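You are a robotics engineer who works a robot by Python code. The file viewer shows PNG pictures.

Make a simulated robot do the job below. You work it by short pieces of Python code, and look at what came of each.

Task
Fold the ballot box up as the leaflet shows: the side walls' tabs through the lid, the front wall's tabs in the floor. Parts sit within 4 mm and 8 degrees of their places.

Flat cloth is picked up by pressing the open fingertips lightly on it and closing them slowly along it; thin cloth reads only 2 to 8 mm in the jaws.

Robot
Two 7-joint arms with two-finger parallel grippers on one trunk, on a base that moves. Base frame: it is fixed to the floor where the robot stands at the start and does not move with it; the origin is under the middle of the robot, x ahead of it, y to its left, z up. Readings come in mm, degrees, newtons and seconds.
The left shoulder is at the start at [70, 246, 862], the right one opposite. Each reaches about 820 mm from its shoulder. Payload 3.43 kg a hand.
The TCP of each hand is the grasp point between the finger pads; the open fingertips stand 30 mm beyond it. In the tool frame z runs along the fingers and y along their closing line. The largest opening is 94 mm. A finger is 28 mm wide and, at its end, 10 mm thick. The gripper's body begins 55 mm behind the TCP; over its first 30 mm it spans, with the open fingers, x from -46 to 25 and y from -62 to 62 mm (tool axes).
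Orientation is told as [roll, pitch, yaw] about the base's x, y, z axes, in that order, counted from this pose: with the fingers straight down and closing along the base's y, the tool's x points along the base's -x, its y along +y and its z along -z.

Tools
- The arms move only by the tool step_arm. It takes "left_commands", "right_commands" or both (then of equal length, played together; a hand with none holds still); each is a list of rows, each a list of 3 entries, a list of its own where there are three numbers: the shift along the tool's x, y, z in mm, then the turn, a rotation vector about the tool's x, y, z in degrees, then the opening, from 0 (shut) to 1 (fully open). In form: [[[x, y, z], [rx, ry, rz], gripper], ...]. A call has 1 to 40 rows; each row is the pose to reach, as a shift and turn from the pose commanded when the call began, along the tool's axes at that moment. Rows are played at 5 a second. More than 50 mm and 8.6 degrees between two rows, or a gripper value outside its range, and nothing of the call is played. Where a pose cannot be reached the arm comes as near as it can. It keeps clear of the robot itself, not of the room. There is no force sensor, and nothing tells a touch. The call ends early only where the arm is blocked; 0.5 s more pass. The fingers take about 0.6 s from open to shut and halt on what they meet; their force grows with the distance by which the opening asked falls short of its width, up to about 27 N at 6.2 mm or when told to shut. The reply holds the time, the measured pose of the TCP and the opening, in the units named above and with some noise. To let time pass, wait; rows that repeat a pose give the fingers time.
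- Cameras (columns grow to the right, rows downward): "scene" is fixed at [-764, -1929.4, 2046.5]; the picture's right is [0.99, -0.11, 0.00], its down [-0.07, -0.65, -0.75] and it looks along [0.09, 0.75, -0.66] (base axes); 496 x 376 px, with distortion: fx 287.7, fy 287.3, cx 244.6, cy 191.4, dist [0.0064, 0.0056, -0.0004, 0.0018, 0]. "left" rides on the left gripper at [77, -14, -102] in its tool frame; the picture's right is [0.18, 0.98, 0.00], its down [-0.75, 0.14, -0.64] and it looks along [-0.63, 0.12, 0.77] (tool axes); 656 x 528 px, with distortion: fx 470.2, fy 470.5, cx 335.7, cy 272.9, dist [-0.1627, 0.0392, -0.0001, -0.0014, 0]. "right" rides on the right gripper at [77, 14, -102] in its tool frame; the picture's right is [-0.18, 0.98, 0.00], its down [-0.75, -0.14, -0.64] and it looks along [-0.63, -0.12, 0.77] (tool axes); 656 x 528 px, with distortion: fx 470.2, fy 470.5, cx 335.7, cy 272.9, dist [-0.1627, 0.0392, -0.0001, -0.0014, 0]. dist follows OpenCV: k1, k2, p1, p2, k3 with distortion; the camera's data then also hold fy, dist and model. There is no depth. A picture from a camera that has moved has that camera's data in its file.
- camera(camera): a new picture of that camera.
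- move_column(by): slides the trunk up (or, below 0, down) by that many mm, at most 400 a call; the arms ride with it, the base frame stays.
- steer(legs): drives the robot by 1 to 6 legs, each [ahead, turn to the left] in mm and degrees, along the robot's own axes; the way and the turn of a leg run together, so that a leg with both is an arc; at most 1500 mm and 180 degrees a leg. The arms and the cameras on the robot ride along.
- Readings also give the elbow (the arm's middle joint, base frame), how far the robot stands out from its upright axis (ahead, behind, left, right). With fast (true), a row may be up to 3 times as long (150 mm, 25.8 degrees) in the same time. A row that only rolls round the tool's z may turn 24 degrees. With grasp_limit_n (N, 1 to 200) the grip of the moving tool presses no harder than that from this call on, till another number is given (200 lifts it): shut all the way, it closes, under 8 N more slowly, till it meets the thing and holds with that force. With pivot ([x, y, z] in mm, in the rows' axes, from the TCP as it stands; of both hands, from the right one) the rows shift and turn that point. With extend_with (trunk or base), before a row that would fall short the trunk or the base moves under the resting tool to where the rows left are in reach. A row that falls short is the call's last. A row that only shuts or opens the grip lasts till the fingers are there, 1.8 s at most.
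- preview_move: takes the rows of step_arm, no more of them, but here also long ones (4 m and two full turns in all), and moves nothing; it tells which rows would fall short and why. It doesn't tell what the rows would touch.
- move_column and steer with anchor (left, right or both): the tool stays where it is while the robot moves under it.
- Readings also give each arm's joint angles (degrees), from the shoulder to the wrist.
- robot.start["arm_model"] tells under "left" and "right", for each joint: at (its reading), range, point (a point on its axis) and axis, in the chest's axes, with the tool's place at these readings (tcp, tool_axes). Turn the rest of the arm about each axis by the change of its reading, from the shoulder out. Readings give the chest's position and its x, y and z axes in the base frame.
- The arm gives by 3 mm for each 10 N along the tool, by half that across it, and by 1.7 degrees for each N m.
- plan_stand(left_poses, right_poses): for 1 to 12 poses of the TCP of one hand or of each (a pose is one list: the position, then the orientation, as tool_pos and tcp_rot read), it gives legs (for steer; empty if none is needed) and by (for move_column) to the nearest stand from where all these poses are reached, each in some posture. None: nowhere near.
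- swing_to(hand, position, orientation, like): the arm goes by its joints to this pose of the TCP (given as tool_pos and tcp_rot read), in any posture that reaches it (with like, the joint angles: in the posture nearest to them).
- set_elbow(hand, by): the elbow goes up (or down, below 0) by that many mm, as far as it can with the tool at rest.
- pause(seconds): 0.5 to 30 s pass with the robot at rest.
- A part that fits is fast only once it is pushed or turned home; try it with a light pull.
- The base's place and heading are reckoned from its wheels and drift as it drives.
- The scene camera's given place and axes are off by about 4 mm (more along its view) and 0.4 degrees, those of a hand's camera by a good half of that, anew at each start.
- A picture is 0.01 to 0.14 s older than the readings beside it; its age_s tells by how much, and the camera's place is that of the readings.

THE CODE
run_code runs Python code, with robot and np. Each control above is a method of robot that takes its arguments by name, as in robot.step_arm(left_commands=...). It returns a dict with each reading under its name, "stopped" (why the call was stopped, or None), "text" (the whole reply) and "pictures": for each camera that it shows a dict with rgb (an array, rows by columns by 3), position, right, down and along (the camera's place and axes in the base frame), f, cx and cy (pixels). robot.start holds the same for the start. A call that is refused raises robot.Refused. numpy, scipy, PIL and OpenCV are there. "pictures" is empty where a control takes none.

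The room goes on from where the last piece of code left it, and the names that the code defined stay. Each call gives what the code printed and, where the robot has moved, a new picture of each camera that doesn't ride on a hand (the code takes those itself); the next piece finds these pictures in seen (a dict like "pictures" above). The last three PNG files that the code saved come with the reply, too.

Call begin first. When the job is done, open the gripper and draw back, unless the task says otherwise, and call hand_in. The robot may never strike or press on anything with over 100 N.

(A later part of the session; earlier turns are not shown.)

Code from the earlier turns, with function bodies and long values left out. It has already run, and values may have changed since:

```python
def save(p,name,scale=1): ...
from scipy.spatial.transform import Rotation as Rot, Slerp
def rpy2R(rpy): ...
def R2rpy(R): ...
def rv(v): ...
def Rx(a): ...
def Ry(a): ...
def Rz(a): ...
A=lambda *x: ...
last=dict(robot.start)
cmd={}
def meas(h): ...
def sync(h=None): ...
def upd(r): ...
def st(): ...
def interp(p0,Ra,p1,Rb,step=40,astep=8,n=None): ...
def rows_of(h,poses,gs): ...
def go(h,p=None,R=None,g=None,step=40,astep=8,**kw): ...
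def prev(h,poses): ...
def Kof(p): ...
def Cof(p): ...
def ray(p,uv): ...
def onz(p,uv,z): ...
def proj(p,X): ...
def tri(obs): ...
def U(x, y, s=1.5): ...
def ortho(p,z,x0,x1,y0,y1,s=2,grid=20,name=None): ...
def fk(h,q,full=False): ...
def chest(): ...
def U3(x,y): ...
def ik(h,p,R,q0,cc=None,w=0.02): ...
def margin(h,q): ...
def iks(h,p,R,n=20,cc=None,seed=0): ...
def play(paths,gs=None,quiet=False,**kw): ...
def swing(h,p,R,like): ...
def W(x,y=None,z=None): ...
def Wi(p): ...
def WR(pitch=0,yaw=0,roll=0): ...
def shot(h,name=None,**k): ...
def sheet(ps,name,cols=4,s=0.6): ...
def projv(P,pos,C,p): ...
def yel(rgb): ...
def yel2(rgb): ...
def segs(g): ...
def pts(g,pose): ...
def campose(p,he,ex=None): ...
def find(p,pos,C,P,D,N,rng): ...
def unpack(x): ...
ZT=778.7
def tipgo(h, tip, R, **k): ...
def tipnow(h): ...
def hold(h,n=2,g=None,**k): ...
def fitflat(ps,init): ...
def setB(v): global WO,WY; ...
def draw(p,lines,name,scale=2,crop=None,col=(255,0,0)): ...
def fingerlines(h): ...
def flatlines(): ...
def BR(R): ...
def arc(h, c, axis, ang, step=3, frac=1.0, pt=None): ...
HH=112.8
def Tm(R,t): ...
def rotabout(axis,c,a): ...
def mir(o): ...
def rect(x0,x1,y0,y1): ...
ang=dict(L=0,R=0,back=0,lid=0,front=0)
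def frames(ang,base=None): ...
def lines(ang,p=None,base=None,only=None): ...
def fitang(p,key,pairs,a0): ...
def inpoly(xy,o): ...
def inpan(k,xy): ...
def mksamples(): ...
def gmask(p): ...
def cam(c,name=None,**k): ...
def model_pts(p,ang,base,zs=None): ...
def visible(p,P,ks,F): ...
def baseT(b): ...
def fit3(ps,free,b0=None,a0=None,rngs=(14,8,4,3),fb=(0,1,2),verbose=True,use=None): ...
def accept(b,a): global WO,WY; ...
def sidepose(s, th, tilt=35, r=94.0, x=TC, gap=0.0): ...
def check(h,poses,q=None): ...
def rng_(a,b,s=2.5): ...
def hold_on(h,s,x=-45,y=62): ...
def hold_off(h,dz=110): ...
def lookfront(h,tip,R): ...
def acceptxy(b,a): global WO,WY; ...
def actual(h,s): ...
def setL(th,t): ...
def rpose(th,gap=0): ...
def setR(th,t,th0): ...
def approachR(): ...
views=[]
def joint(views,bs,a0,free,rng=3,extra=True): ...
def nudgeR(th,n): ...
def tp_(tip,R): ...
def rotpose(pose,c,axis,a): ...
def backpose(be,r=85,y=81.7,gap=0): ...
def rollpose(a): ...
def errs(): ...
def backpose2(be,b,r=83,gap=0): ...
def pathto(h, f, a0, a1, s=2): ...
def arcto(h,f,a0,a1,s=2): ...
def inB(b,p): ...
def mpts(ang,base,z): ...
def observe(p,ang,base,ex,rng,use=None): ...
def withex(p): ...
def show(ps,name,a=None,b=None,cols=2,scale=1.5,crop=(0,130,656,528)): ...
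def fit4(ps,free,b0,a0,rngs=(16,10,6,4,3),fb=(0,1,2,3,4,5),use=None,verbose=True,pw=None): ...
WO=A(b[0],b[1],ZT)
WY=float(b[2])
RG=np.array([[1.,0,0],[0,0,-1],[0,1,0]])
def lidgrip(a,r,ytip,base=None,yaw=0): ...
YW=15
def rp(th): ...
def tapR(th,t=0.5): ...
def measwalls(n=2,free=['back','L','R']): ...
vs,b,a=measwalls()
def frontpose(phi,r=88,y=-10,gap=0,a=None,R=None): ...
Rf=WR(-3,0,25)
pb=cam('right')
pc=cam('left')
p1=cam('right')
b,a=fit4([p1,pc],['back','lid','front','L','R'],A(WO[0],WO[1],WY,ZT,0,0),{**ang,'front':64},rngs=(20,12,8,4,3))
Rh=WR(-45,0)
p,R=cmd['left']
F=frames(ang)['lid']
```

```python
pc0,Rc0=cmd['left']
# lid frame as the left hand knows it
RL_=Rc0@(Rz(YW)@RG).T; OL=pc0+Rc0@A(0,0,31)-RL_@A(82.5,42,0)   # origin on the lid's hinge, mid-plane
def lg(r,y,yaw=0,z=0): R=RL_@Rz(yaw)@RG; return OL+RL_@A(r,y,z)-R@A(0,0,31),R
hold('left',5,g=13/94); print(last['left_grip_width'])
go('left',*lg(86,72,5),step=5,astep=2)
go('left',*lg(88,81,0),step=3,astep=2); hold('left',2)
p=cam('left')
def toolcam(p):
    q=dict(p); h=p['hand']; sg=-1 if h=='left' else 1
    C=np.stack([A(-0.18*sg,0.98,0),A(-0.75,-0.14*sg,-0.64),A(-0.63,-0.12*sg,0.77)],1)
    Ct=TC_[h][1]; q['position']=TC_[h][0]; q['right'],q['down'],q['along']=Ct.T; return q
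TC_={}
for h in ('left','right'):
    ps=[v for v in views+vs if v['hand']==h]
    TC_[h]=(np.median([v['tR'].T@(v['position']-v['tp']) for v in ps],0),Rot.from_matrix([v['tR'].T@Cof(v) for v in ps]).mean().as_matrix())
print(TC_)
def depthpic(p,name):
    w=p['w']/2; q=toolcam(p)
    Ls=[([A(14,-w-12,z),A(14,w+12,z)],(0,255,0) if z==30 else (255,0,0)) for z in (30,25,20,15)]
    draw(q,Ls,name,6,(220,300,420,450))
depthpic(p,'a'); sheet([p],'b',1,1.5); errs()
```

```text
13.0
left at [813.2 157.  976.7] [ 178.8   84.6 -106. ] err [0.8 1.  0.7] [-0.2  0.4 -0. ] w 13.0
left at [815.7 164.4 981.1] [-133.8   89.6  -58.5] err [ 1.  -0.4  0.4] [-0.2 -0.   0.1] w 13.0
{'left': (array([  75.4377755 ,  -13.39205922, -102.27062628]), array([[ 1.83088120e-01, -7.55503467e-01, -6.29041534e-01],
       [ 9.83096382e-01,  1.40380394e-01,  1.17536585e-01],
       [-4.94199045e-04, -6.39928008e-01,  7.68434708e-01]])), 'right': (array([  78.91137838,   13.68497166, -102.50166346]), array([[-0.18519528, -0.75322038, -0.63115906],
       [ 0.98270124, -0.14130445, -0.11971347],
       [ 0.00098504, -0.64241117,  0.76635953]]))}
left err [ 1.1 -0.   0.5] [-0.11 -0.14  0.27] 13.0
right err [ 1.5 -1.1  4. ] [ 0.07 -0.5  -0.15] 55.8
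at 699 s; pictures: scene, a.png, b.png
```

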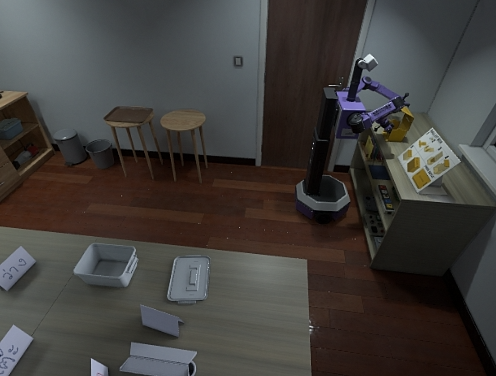

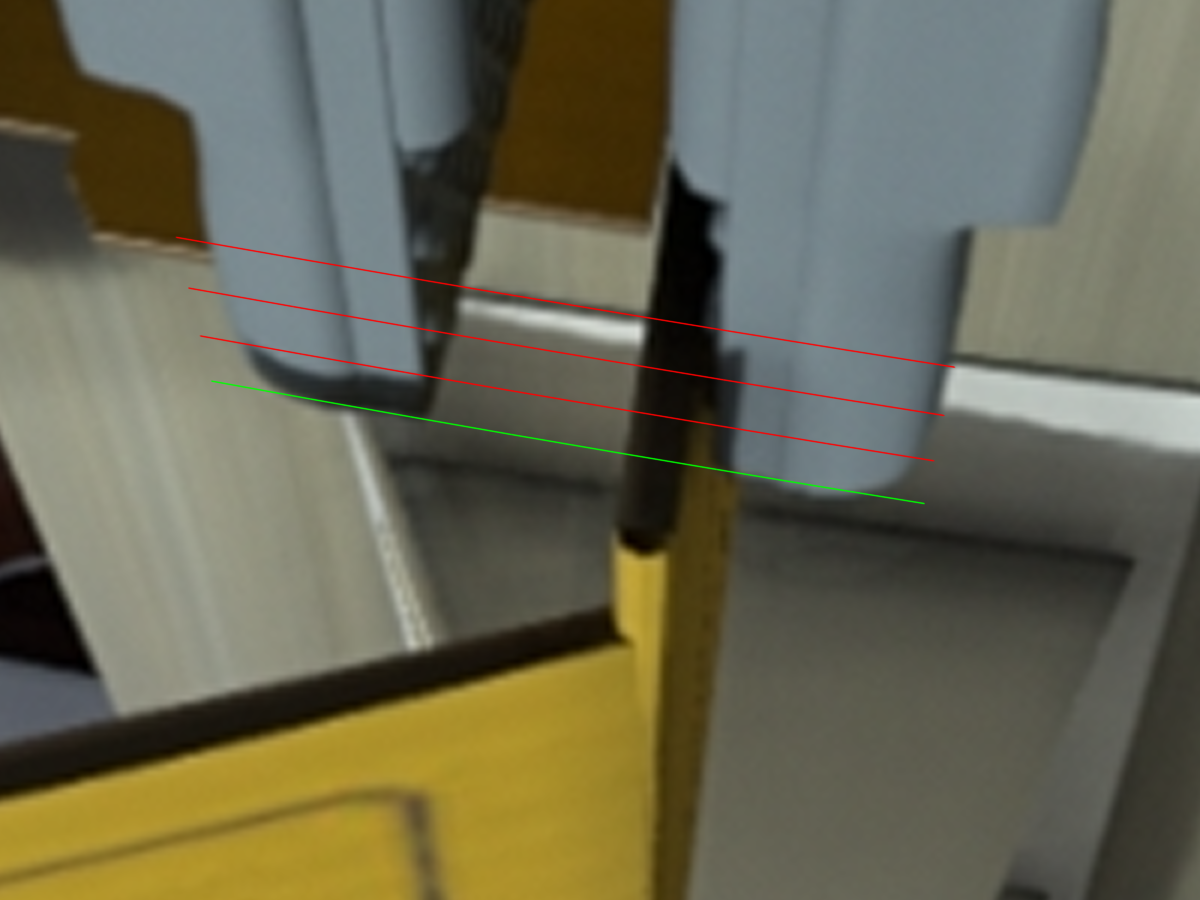

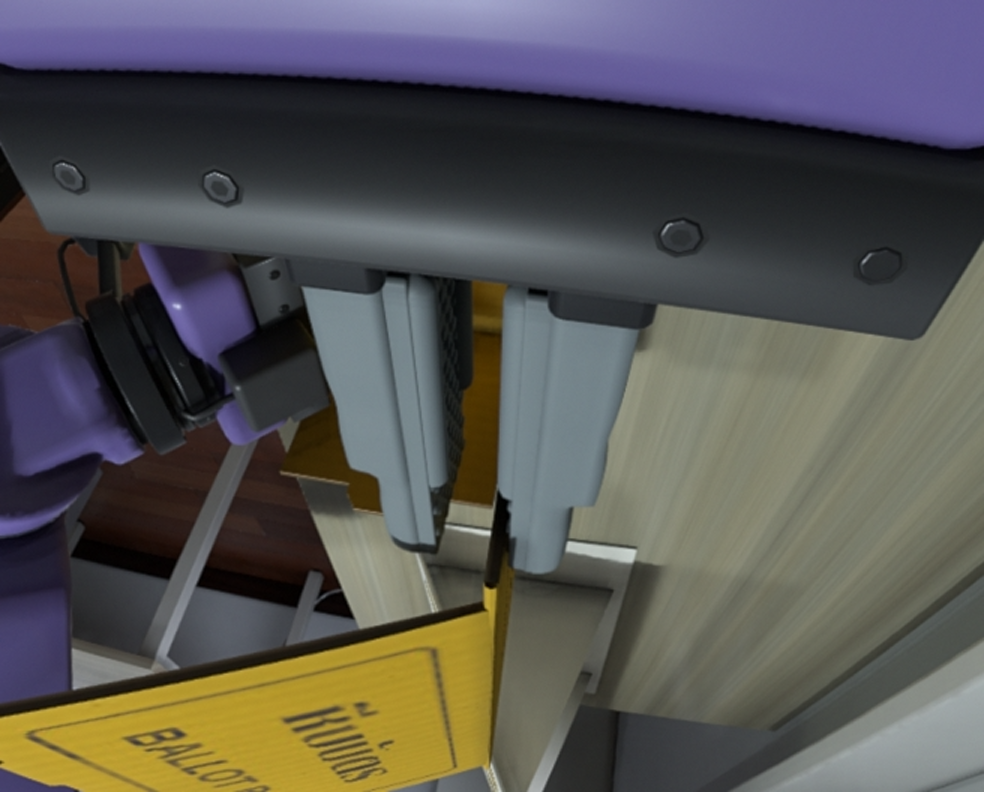

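```python
q=toolcam(p)
def Z6(x,y,s=6,x0=220,y0=300): return (655-((x+0.5)/s-0.5+x0),527-((y+0.5)/s-0.5+y0))
d=ray(q,Z6(643,549))
for xx in (21,22,23.3,24.5): print(xx,q['position']+d*(xx-q['position'][0])/d[0])
b,a=fit4([p],['back','lid','front'],A(WO[0],WO[1],WY,ZT,0,0),{**ang,'back':80,'lid':9},fb=(0,1,3),rngs=(14,10,6,4,3),pw={0:1,1:1,3:1})
F=frames(a,baseT(b))['lid']; Rt=Cof(p)@TC_['left'][1].T; pt=p['position']-Rt@TC_['left'][0]
print('tip in lid frame',(np.linalg.inv(F)@np.append(pt+Rt@A(0,0,30),1))[:3]-A(HH,0,0))
show([p],'a',a,b,scale=2)
```

```text
21 [21.         -5.34849753 25.17699462]
22 [22.         -5.49625452 22.83583317]
23.3 [23.3       -5.6883386 19.7923233]
24.5 [24.5        -5.86564699 16.98292957]
base [778.34, 60.01, -14.98, 778.92, 0.0, 0.0] {'back': 71.68, 'lid': 22.71, 'front': 60.46} {'R': (14, 0.76), 'front': (42, 0.15)}
tip in lid frame [95.15104527 82.29147729 20.51783028]
at 699 s; pictures: a.png
```

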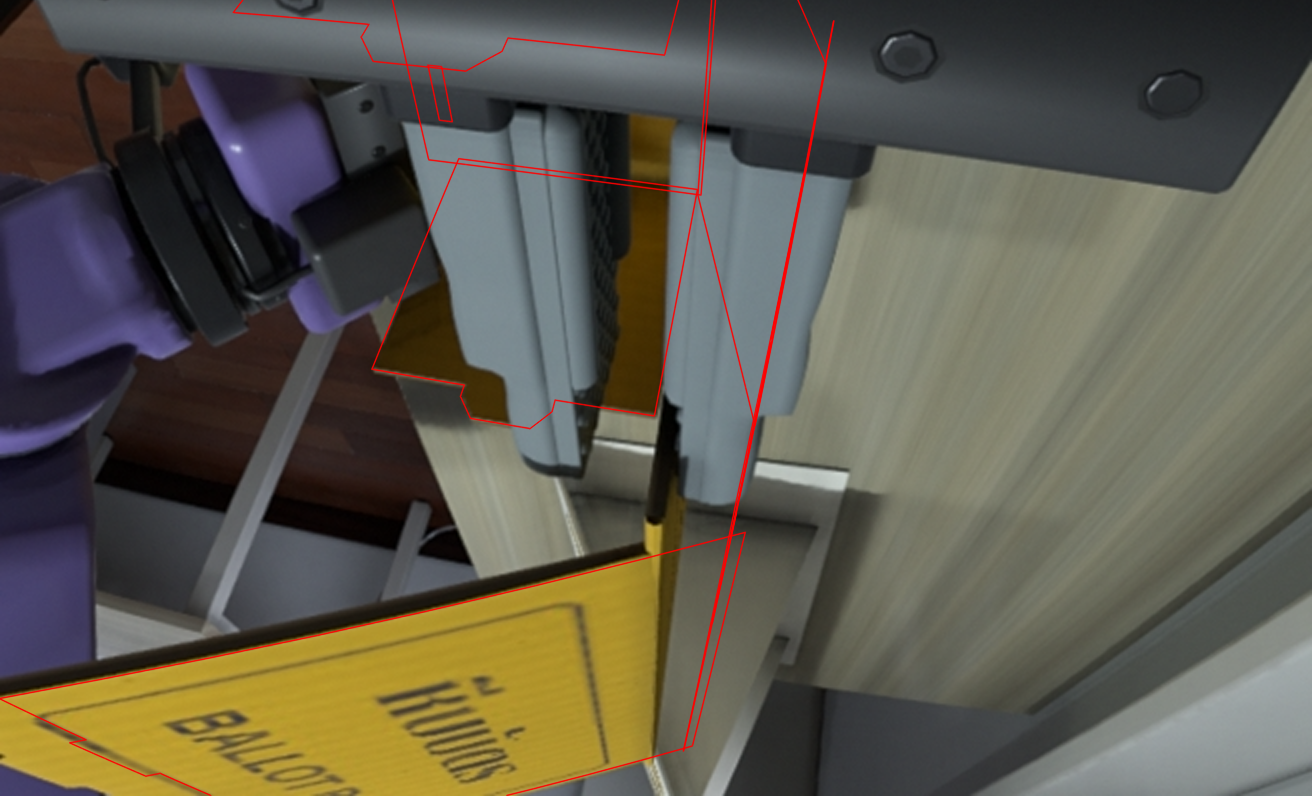

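```python
go('left',*lg(88,83.2,0),step=1.2); hold('left',6,g=0.0); print(last['left_grip_width'])
p=cam('left'); depthpic(p,'a')
# lid pose from a point on its hinge and its tilt, in the box frame
def lidT(hx,hz,tilt): return Tm(Rz(WY),WO)@Tm(Ry(-90-tilt),A(hx,0,hz))
c=Wi(OL); t_now=np.degrees(np.arctan2(-(Rz(-WY)@RL_[:,0])[0],(Rz(-WY)@RL_[:,0])[2])); print(c,t_now); errs()
```

```text
left at [813.9 168.1 981.8] [-121.6   89.6  -46.3] err [-1.4  1.2  1.1] [-0.1 -0.1  0.1] w 13.0
2.3
[ 10.22198367  -1.38346458 114.21134297] 0.20018837303196282
left err [-1.   1.4 -0. ] [-0.05  0.06 -0.03] 2.3
right err [ 1.5 -1.1  4. ] [ 0.07 -0.5  -0.15] 55.8
at 701 s; pictures: scene, a.png
```

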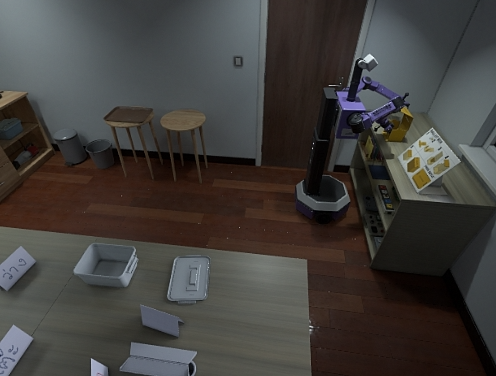

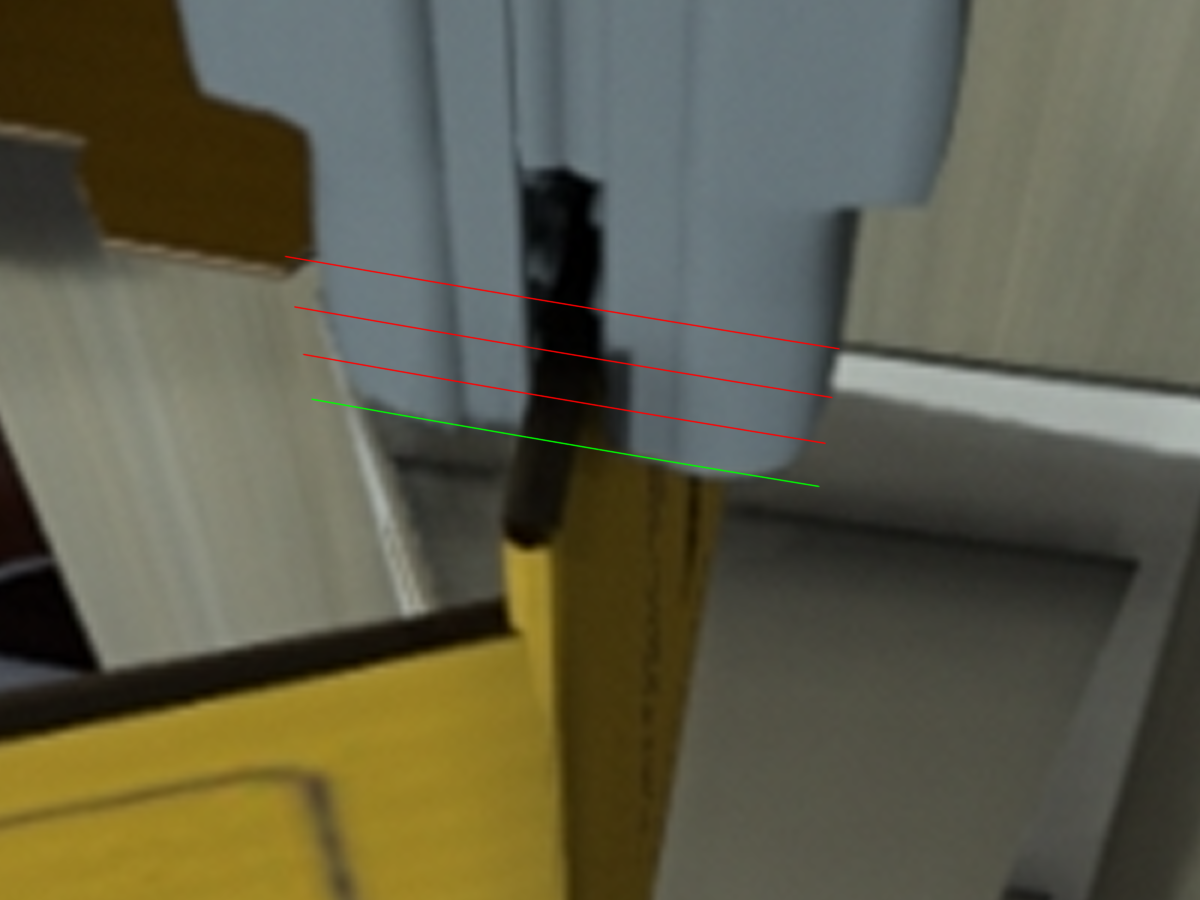

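```python
def Tpose(pose): return Tm(pose[1],pose[0])
GRIP=np.linalg.inv(lidT(c[0],c[2],t_now))@Tpose(cmd['left'])
LS=[c[0],c[2],t_now]
def lidpose(hx,hz,t): M=lidT(hx,hz,t)@GRIP; return M[:3,3].copy(),M[:3,:3].copy()
def lidpath(hx,hz,t,s=1.0,n=None):
    n=n or max(3,int(np.ceil(max(abs(t-LS[2])/s,abs(hx-LS[0])/1.5)))); out=[lidpose(*(A(LS)+(A(hx,hz,t)-A(LS))*i/n)) for i in range(1,n+1)]; LS[:]=[hx,hz,t]; return out
play({'left':lidpath(1.5,114.6,15)}); errs()
tipgo('right',(-40,0,25),Rh,step=5,quiet=True)
tipgo('right',(-165,0,90),Rh,step=20,quiet=True)
tipgo('right',(-215,10,160),WR(-42,15),g=1.0,quiet=True); hold('right',2)
p1=cam('right')
b,a=fit4([p1],['back','lid','L','R'],A(WO[0],WO[1],WY,ZT,0,0),{**ang,'back':89,'lid':16},rngs=(16,10,6,4,3))
show([p1],'a',a,b,scale=2); sheet([p1],'b',1,2); errs()
```

```text
left at [784.4 174.9 979.2] [-90.9  75.4 -15.7] err [-0.8 -0.1  1.2] [ 0.   0.4 -0. ] w 2.3
left err [-0.8 -0.3  1.2] [-0.08  0.4  -0.03] 2.3
right err [ 1.4 -1.2  4. ] [ 0.07 -0.5  -0.25] 55.8
base [777.6, 61.48, -14.73, 778.42, 0.14, -0.08] {'back': 89.35, 'lid': 15.14, 'L': 89.64, 'R': 90.02} {'floor': (64, 0.14), 'L': (52, 0.14), 'R': (27, 0.21), 'lid': (87, 0.45)}
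left err [1.1 0.6 0.4] [-0.11  0.2  -0.13] 2.3
right err [ 0.3  1.2 -1.1] [ 0.17 -0.37 -0.35] 94.2
at 710 s; pictures: scene, a.png, b.png
```

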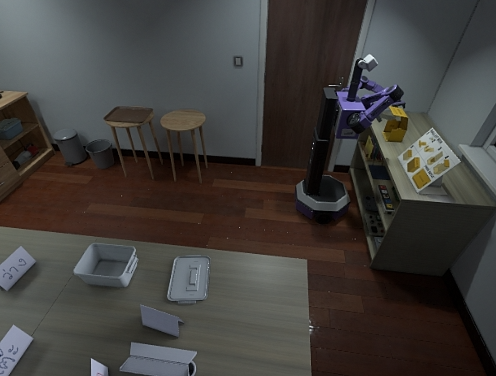

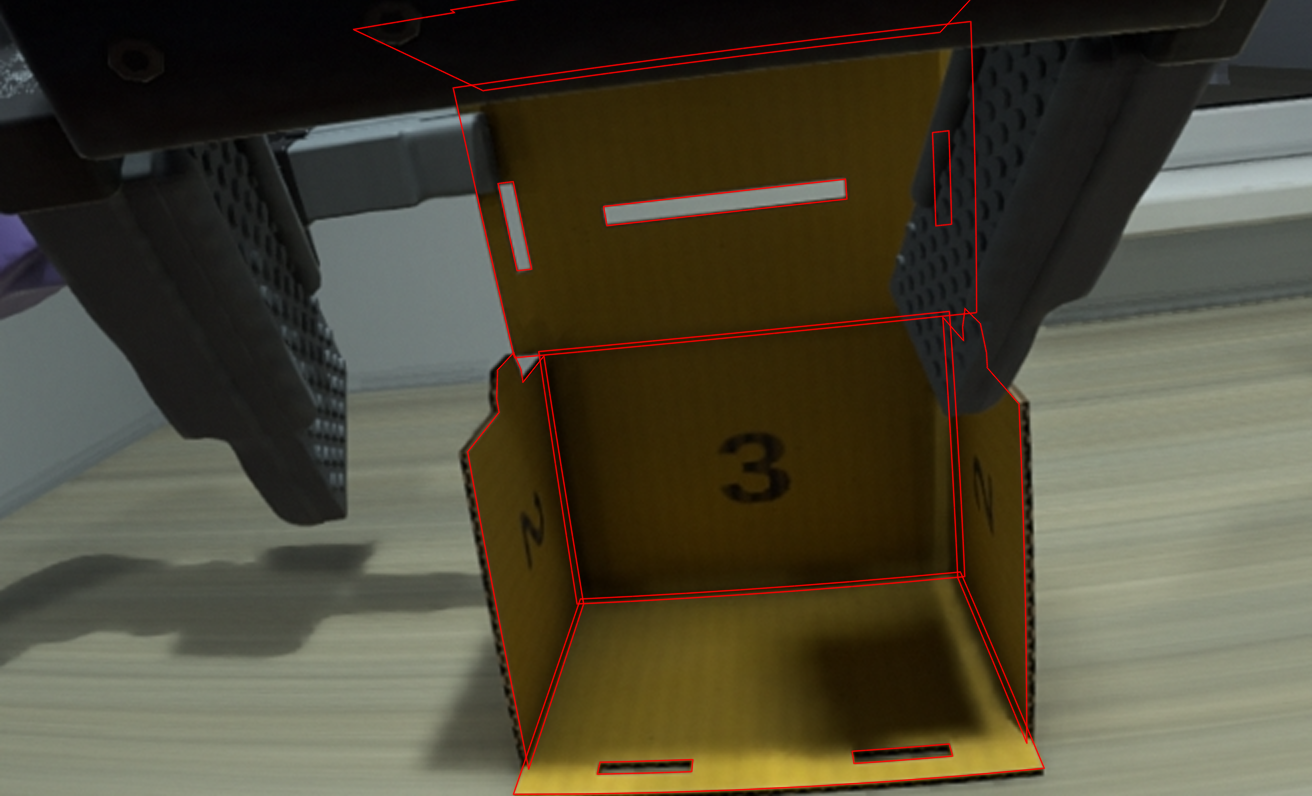

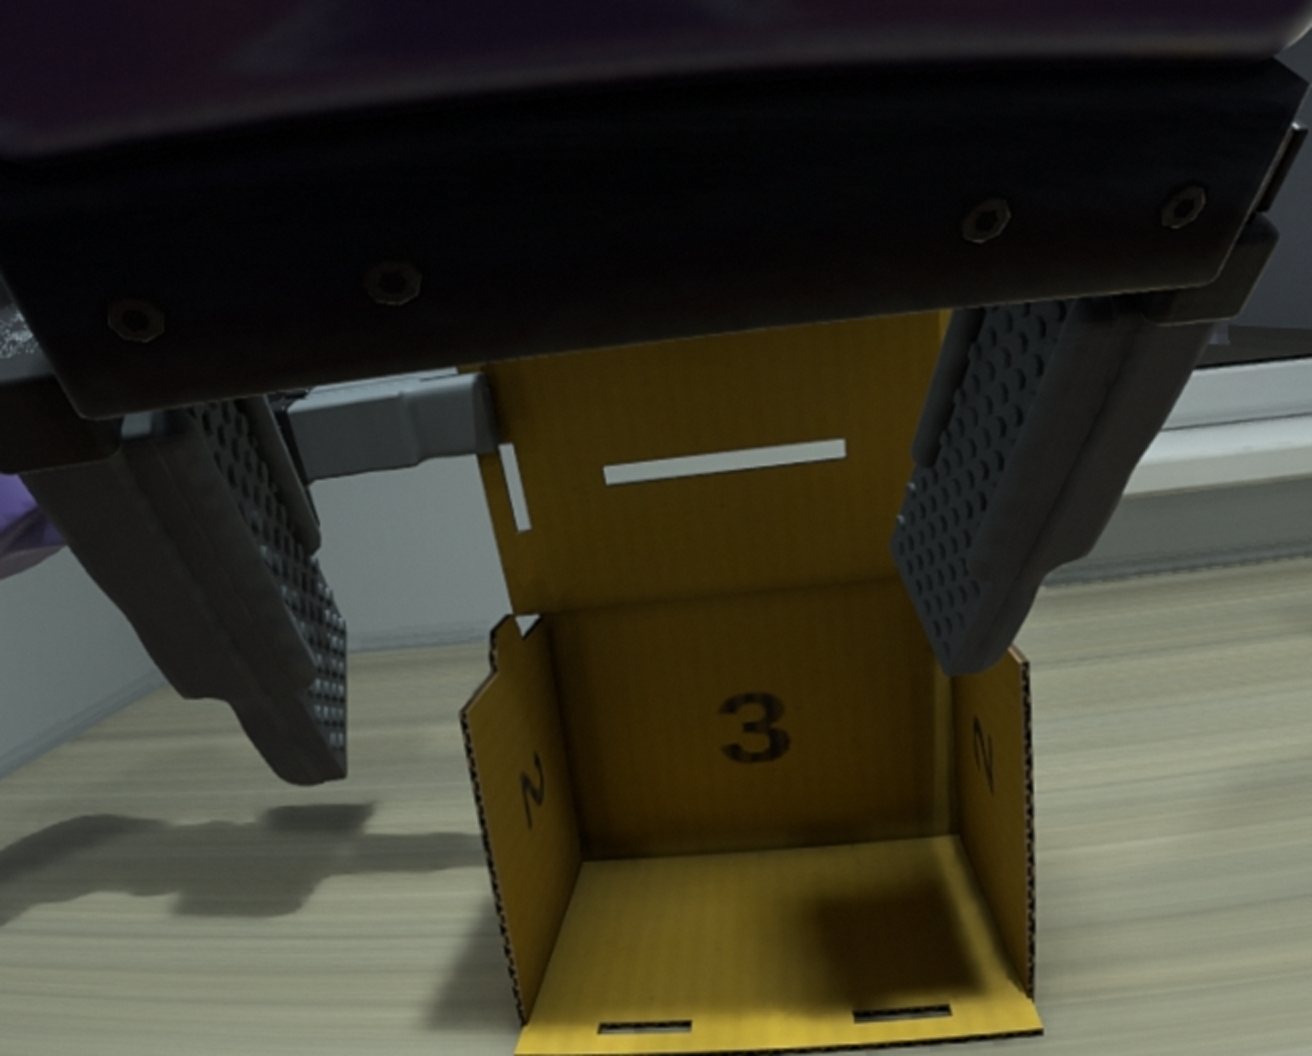

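```python
ang.update(a)
tipgo('right',(-230,-100,150),WR(-30,35),quiet=True)
tipgo('right',(-150,-170,140),WR(-25,55),quiet=True)
play({'left':lidpath(1.0,114.4,45,0.75)}); hold('left',5); errs()
p1=cam('right'); p2=cam('left')
b,a=fit4([p1],['back','lid','front'],A(WO[0],WO[1],WY,ZT,0,0),{**ang,'back':89.7,'lid':45},rngs=(16,10,6,4,3))
show([p1,p2],'a',a,b); depthpic(p2,'b')
```

```text
right at [523.7  36.3 955.6] [ -0.3 -32.1  17. ] err [ 8.9 18.3  0.9] [ 0.4 -2.1 -3.2] w 94.2
!! ['right hand out of reach, approached as far as the arm can: row 3 (row 3: joint 4 at its end (1 is at the shoulder); short by 19.0 mm and 4.0 degrees)']
right at [528.7  27.4 954.3] [ -0.8 -31.5  18.9] err [-49.6 100.7   8.4] [  2.6  -6.  -21.5] w 94.2
!! ['right hand out of reach, approached as far as the arm can: row 1 (row 1: joint 4 at its end (1 is at the shoulder); short by 21.0 mm and 4.0 degrees)']
left at [748.  184.7 956.2] [-90.7  45.  -15.4] err [ 1.2 -0.5  1.3] [-0.3  0.1 -0. ] w 2.3
left err [ 1.2 -0.3  1.2] [-0.21 -0.1  -0.08] 2.3
right err [0.6 1.5 0.4] [0.01 0.13 0.15] 94.2
base [778.52, 61.04, -14.81, 778.72, 0.02, 0.06] {'back': 91.67, 'lid': 42.66, 'front': 67.68} {'floor': (78, 0.11), 'L': (25, 0.13), 'R': (76, 0.18), 'back': (21, 0.38), 'lid': (35, 0.19), 'front': (39, 0.14)}
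at 721 s; pictures: scene, a.png, b.png
```

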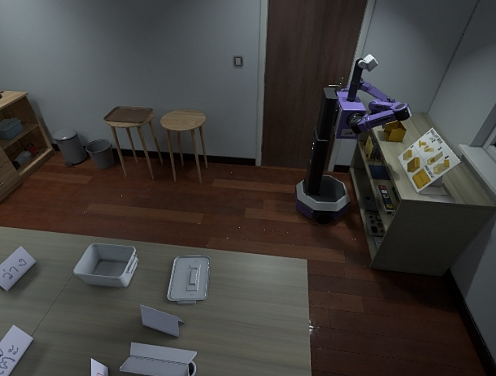

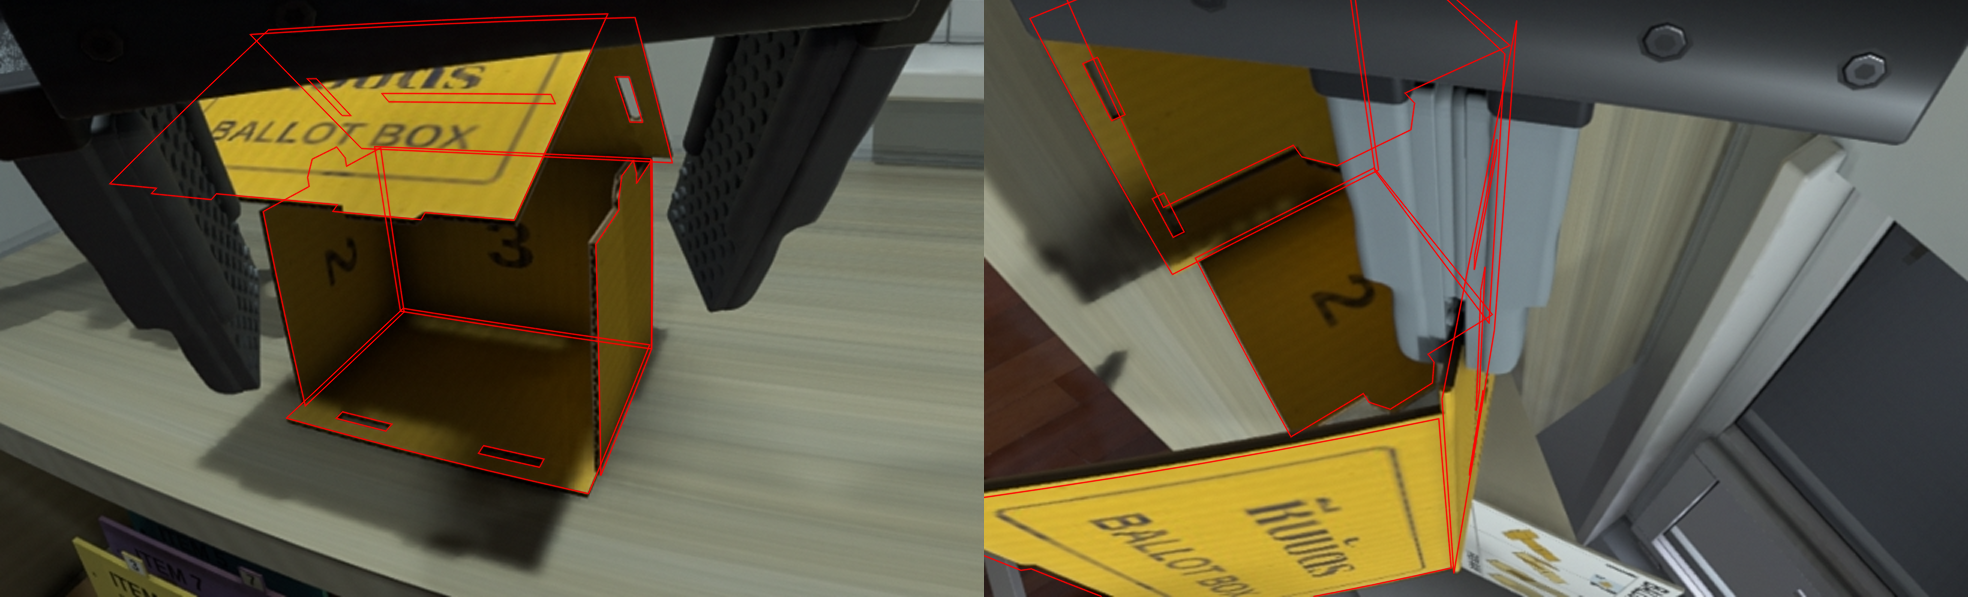

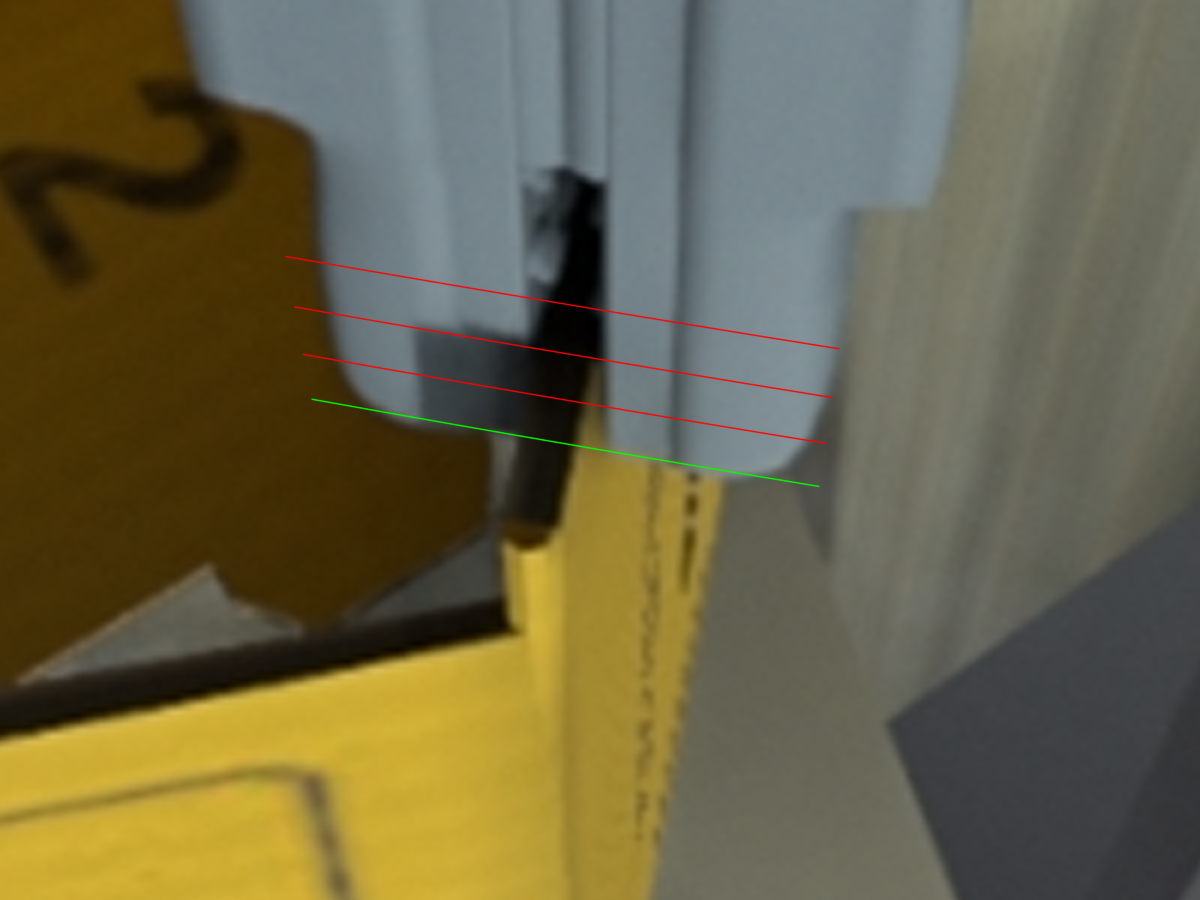

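```python
play({'left':lidpath(1.5,114.4,74,0.75)}); hold('left',5); errs()
p1=cam('right'); p2=cam('left')
b,a=fit4([p1,p2],['back','lid','front','L','R'],A(WO[0],WO[1],WY,ZT,0,0),{**ang,'back':90,'lid':73.5,'front':67.7},rngs=(12,8,6,4,3))
show([p1,p2],'a',a,b); sheet([p1,p2],'b',2,1.5); st()
```

```text
left at [725.3 191.3 917.7] [-90.7  15.8 -15. ] err [-0.6  0.5  0.8] [-0.5 -0.1  0.2] w 2.3
left err [-0.8  0.2  0.6] [-0.35 -0.2   0.08] 2.3
right err [0.7 1.5 0.4] [0.01 0.13 0.15] 94.2
base [779.14, 61.36, -14.73, 779.14, -0.27, 0.18] {'back': 90.72, 'lid': 73.61, 'front': 67.45, 'L': 90.27, 'R': 89.73} {'floor': (101, 0.12), 'L': (29, 0.1), 'R': (76, 0.12), 'back': (16, 0.11), 'front': (117, 0.13)}
left [725.2 191.2 917.5] [-90.6  15.8 -15.1] w 2.3 J [101.9, 66.7, 53.2, 97.9, 36.5, -80.1, 9.7] elb [525.8, 547.6, 1061.7]
right [529.8  28.7 954.7] [ -0.7 -31.4  19. ] w 94.2 J [128.6, 30.8, 80.2, 143.8, -71.5, -79.2, 110.2] elb [434.2, -320.7, 1210.7]
t 730.4 base [227.9, 93.7, -10.9] chest [227.7, 92.3, 1051.3] stopped None
at 730 s; pictures: scene, a.png, b.png
```

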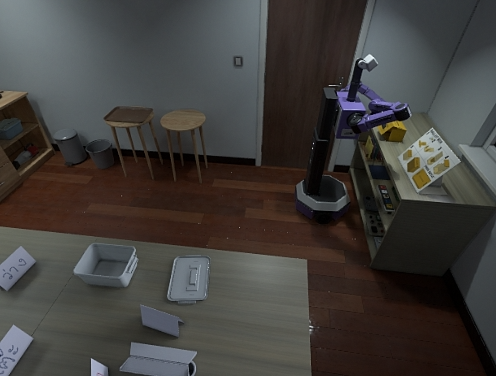

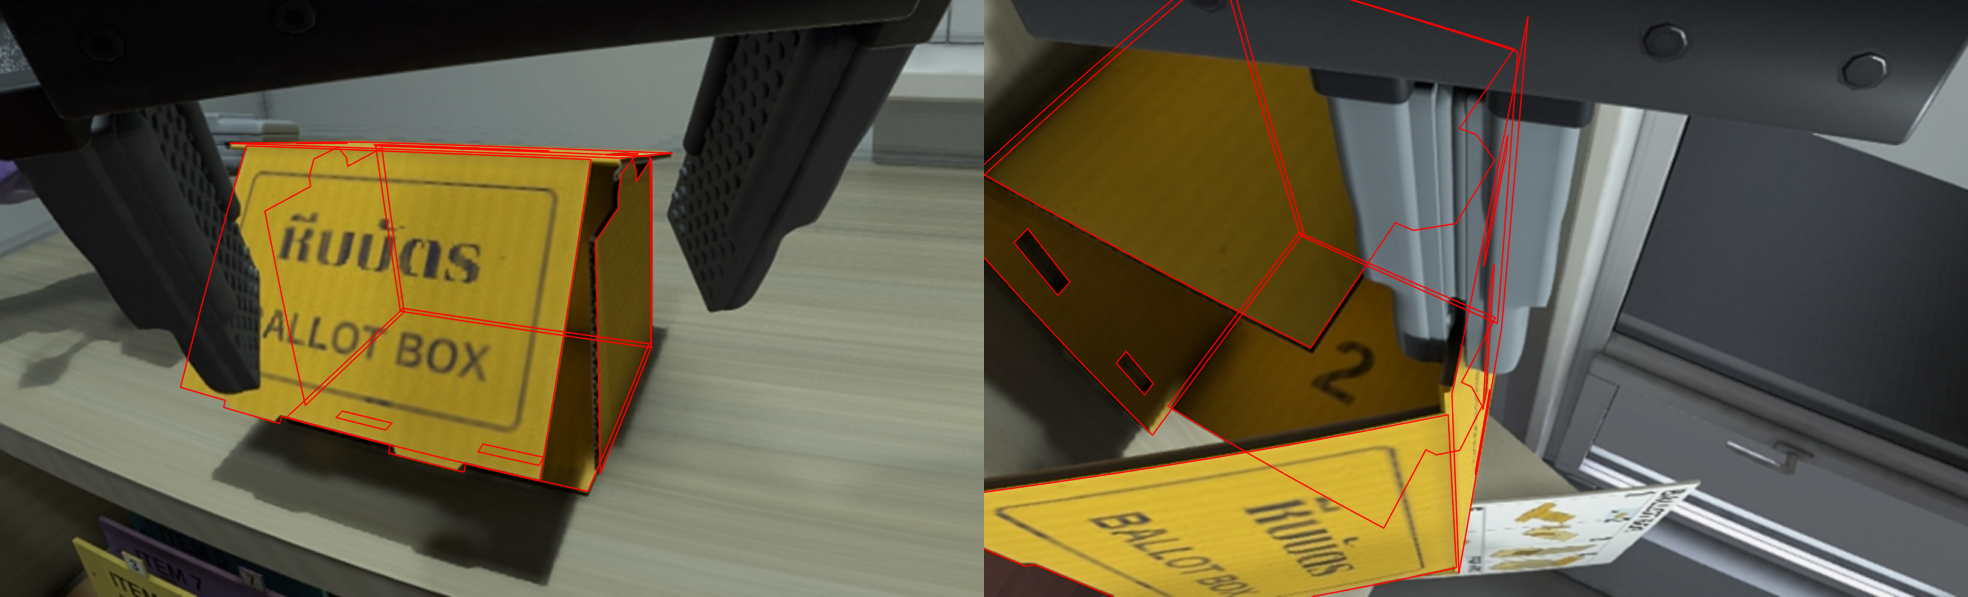

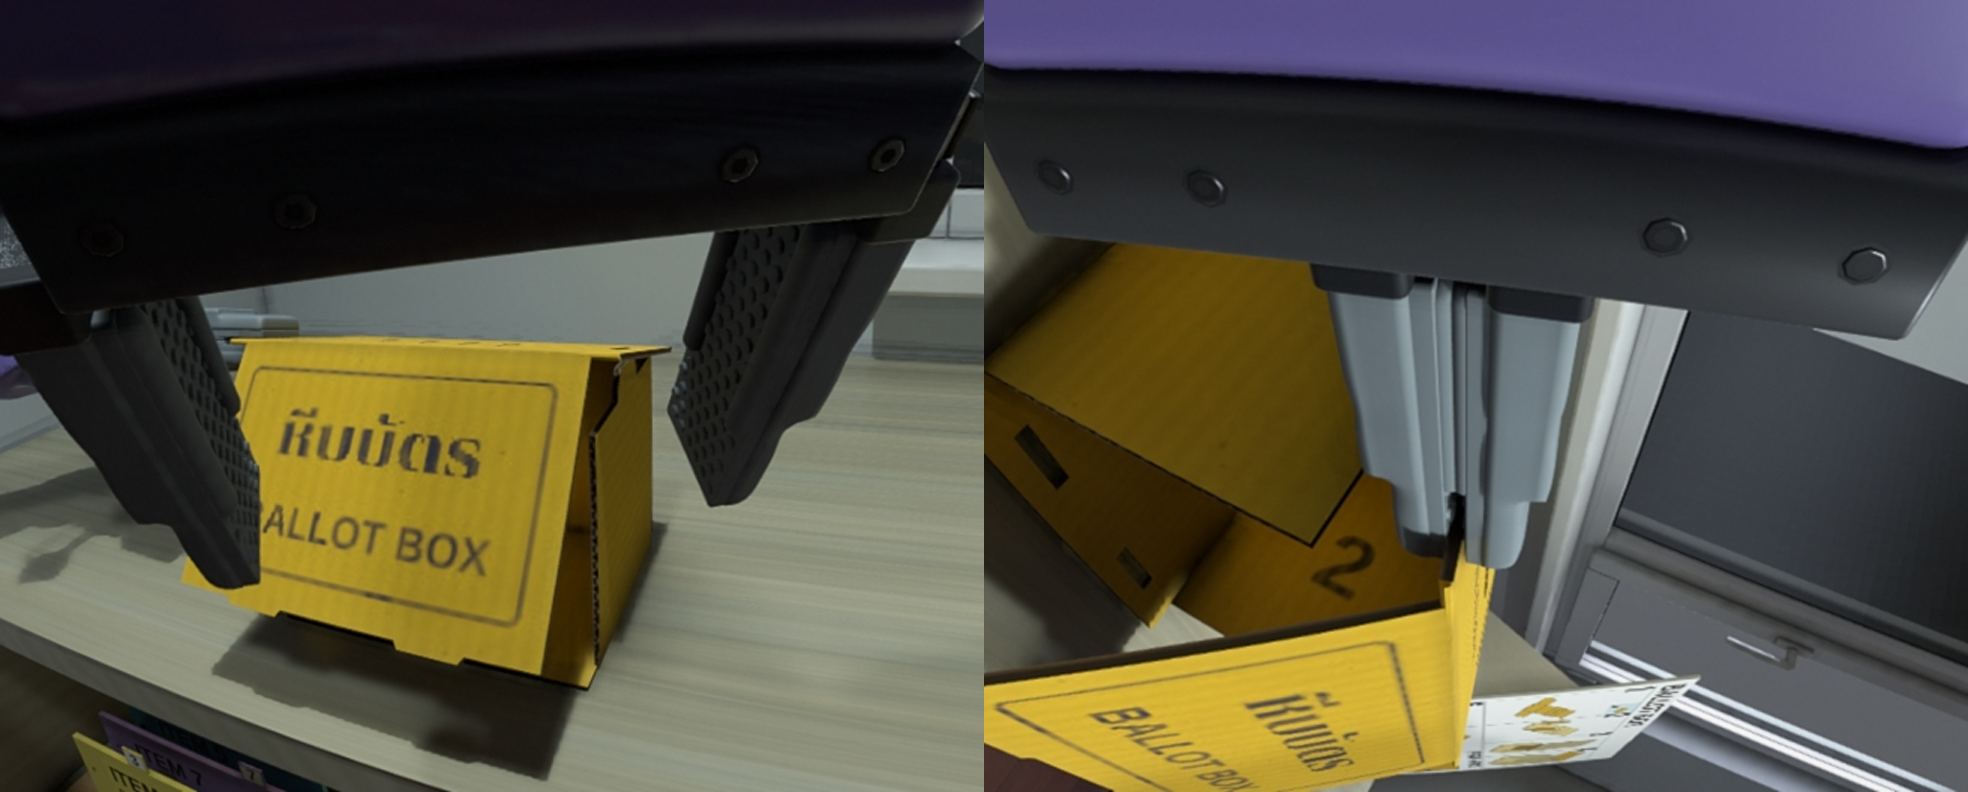

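```python
acceptxy(b,a)
def zoom(p,X,half=45,s=6,ov=None):
    uv=projv(np.array([X]),p['position'],Cof(p),p)[0]; x,y=655-uv[0],527-uv[1]
    x0=int(np.clip(x-half,0,656-2*half)); y0=int(np.clip(y-half,0,528-2*half))
    return draw(p,ov or [],None,s,(x0,y0,x0+2*half,y0+2*half))
tipgo('right',(-170,-90,200),WR(-15,10),quiet=True)
tipgo('right',(-105,-95,190),WR(0,0),quiet=True); hold('right',2); pa=cam('right')
tipgo('right',(-105,50,200),WR(0,0,5),quiet=True); hold('right',2); pb=cam('right')
sheet([pa,pb],'a',2,1.5)
sheet([zoom(pa,W(-55,-80,126),55,7),zoom(pb,W(-55,80,126),55,7)],'b',2,1)
```

```text
at 735 s; pictures: scene, a.png, b.png
```

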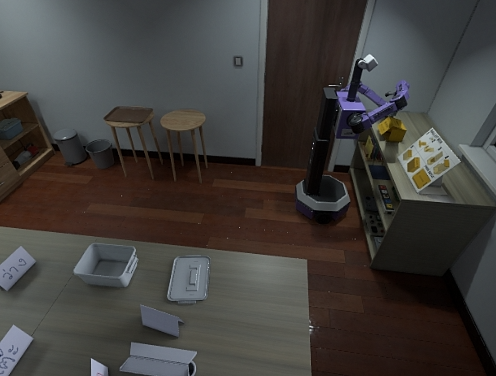

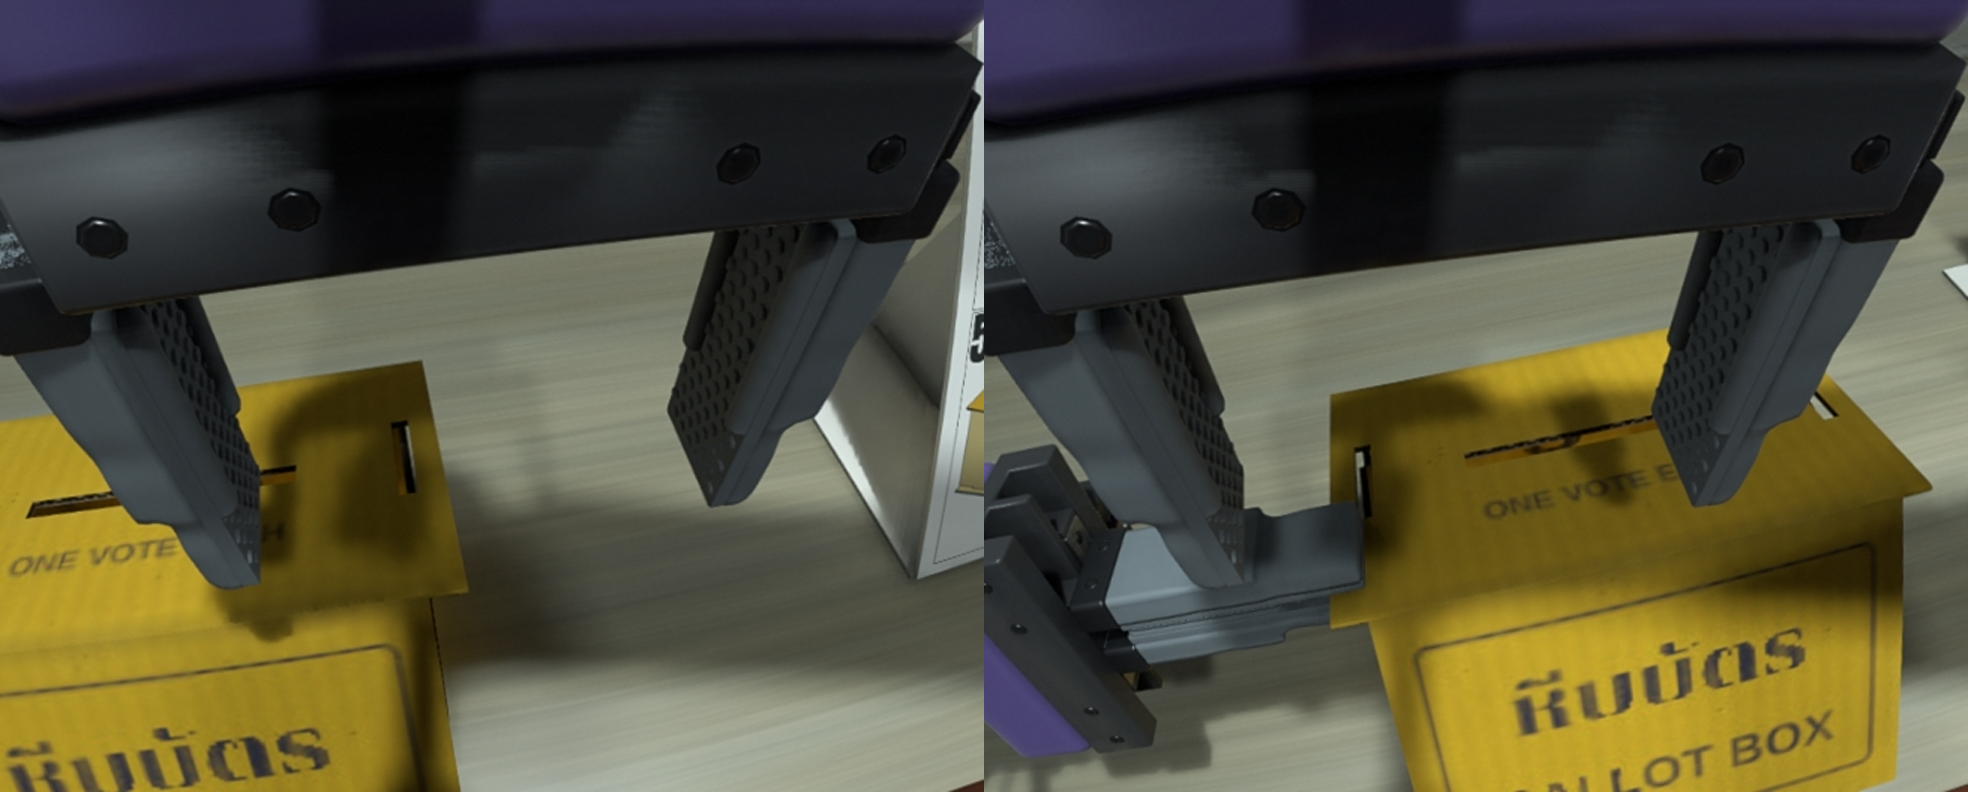

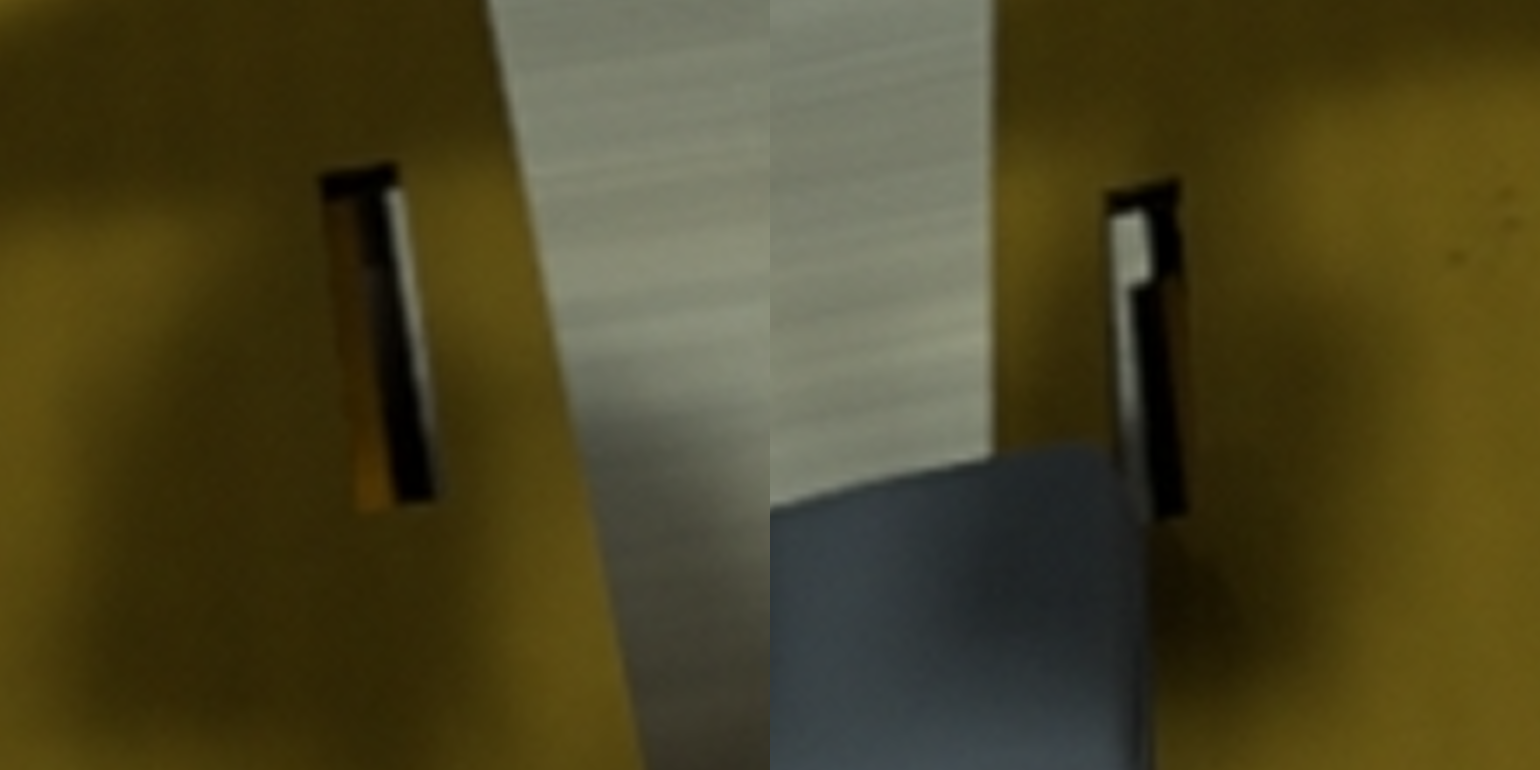

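```python
play({'left':lidpath(1.5,114.4,80,0.5)}); errs()
pb=cam('right')
tipgo('right',(-105,-60,195),WR(0,0),quiet=True); hold('right',2); pa=cam('right'); pc=cam('left')
b,a=fit4([pa,pb,pc],['back','lid','front'],A(WO[0],WO[1],WY,ZT,0,0),{**ang,'lid':79.5},rngs=(8,6,4,3),pw={3:1,4:2,5:2})
sheet([zoom(pa,W(-55,-80,126),55,7),zoom(pb,W(-55,80,126),55,7)],'b',2,1); show([pa,pb,pc],'a',a,b,cols=3,scale=1)
CF=A(-14,-5,30.5); Rp=WR(-45,20)
fp=lambda phi,gam,gap=0: frontpose(phi,r=72,y=30,gap=gap,a={**ang,'back':90.3,'lid':gam-0.3},R=Rp)
check('right',[fp(68,80,25),fp(68,80),fp(90,80),fp(90,90)])
for z in (fp(68,80),fp(90,90)): print([np.round(Wi(z[0]+z[1]@A(v))) for v in [(14,0,31),(85,14,-95),(-46,62,-55),(25,62,-55)]])
```

```text
left at [725.9 192.7 907.6] [-90.6   9.8 -14.9] err [ 0.3  0.5 -0.3] [-0.4 -0.1 -0. ] w 2.3
left err [ 0.2  0.5 -0.3] [-0.37 -0.2  -0.01] 2.3
right err [-0.8  0.5  0.7] [-0.2   0.1   0.33] 94.2
base [777.87, 61.58, -14.7, 779.68, -0.65, 0.32] {'back': 89.36, 'lid': 80.56, 'front': 67.51} {'floor': (52, 0.15), 'L': (37, 0.14), 'R': (5, 0.83), 'lid': (157, 0.28), 'front': (125, 0.18)}
[-201.   24.   98.] [116.  -4.  72. 122. -94. -92. 147.] err 0.0 mar 19 elb [ 516. -166. 1171.]
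[-180.   24.   85.] [114.  -3.  69. 120. -98. -89. 144.] err 0.0 mar 20 elb [ 520. -174. 1159.]
[-154.   24.   74.] [ 112.   -1.   67.  117. -102.  -86.  140.] err 0.0 mar 22 elb [ 524. -182. 1149.]
[-143.   24.   54.] [ 109.   -2.   65.  115. -106.  -84.  139.] err 0.0 mar 21 elb [ 528. -181. 1136.]
[array([-168.,   28.,   53.]), array([-304.,   -6.,   92.]), array([-207.,   80.,  156.]), array([-254.,   63.,  106.])]
[array([-132.,   28.,   22.]), array([-268.,   -6.,   61.]), array([-171.,   80.,  125.]), array([-218.,   63.,   75.])]
at 740 s; pictures: scene, b.png, a.png
```

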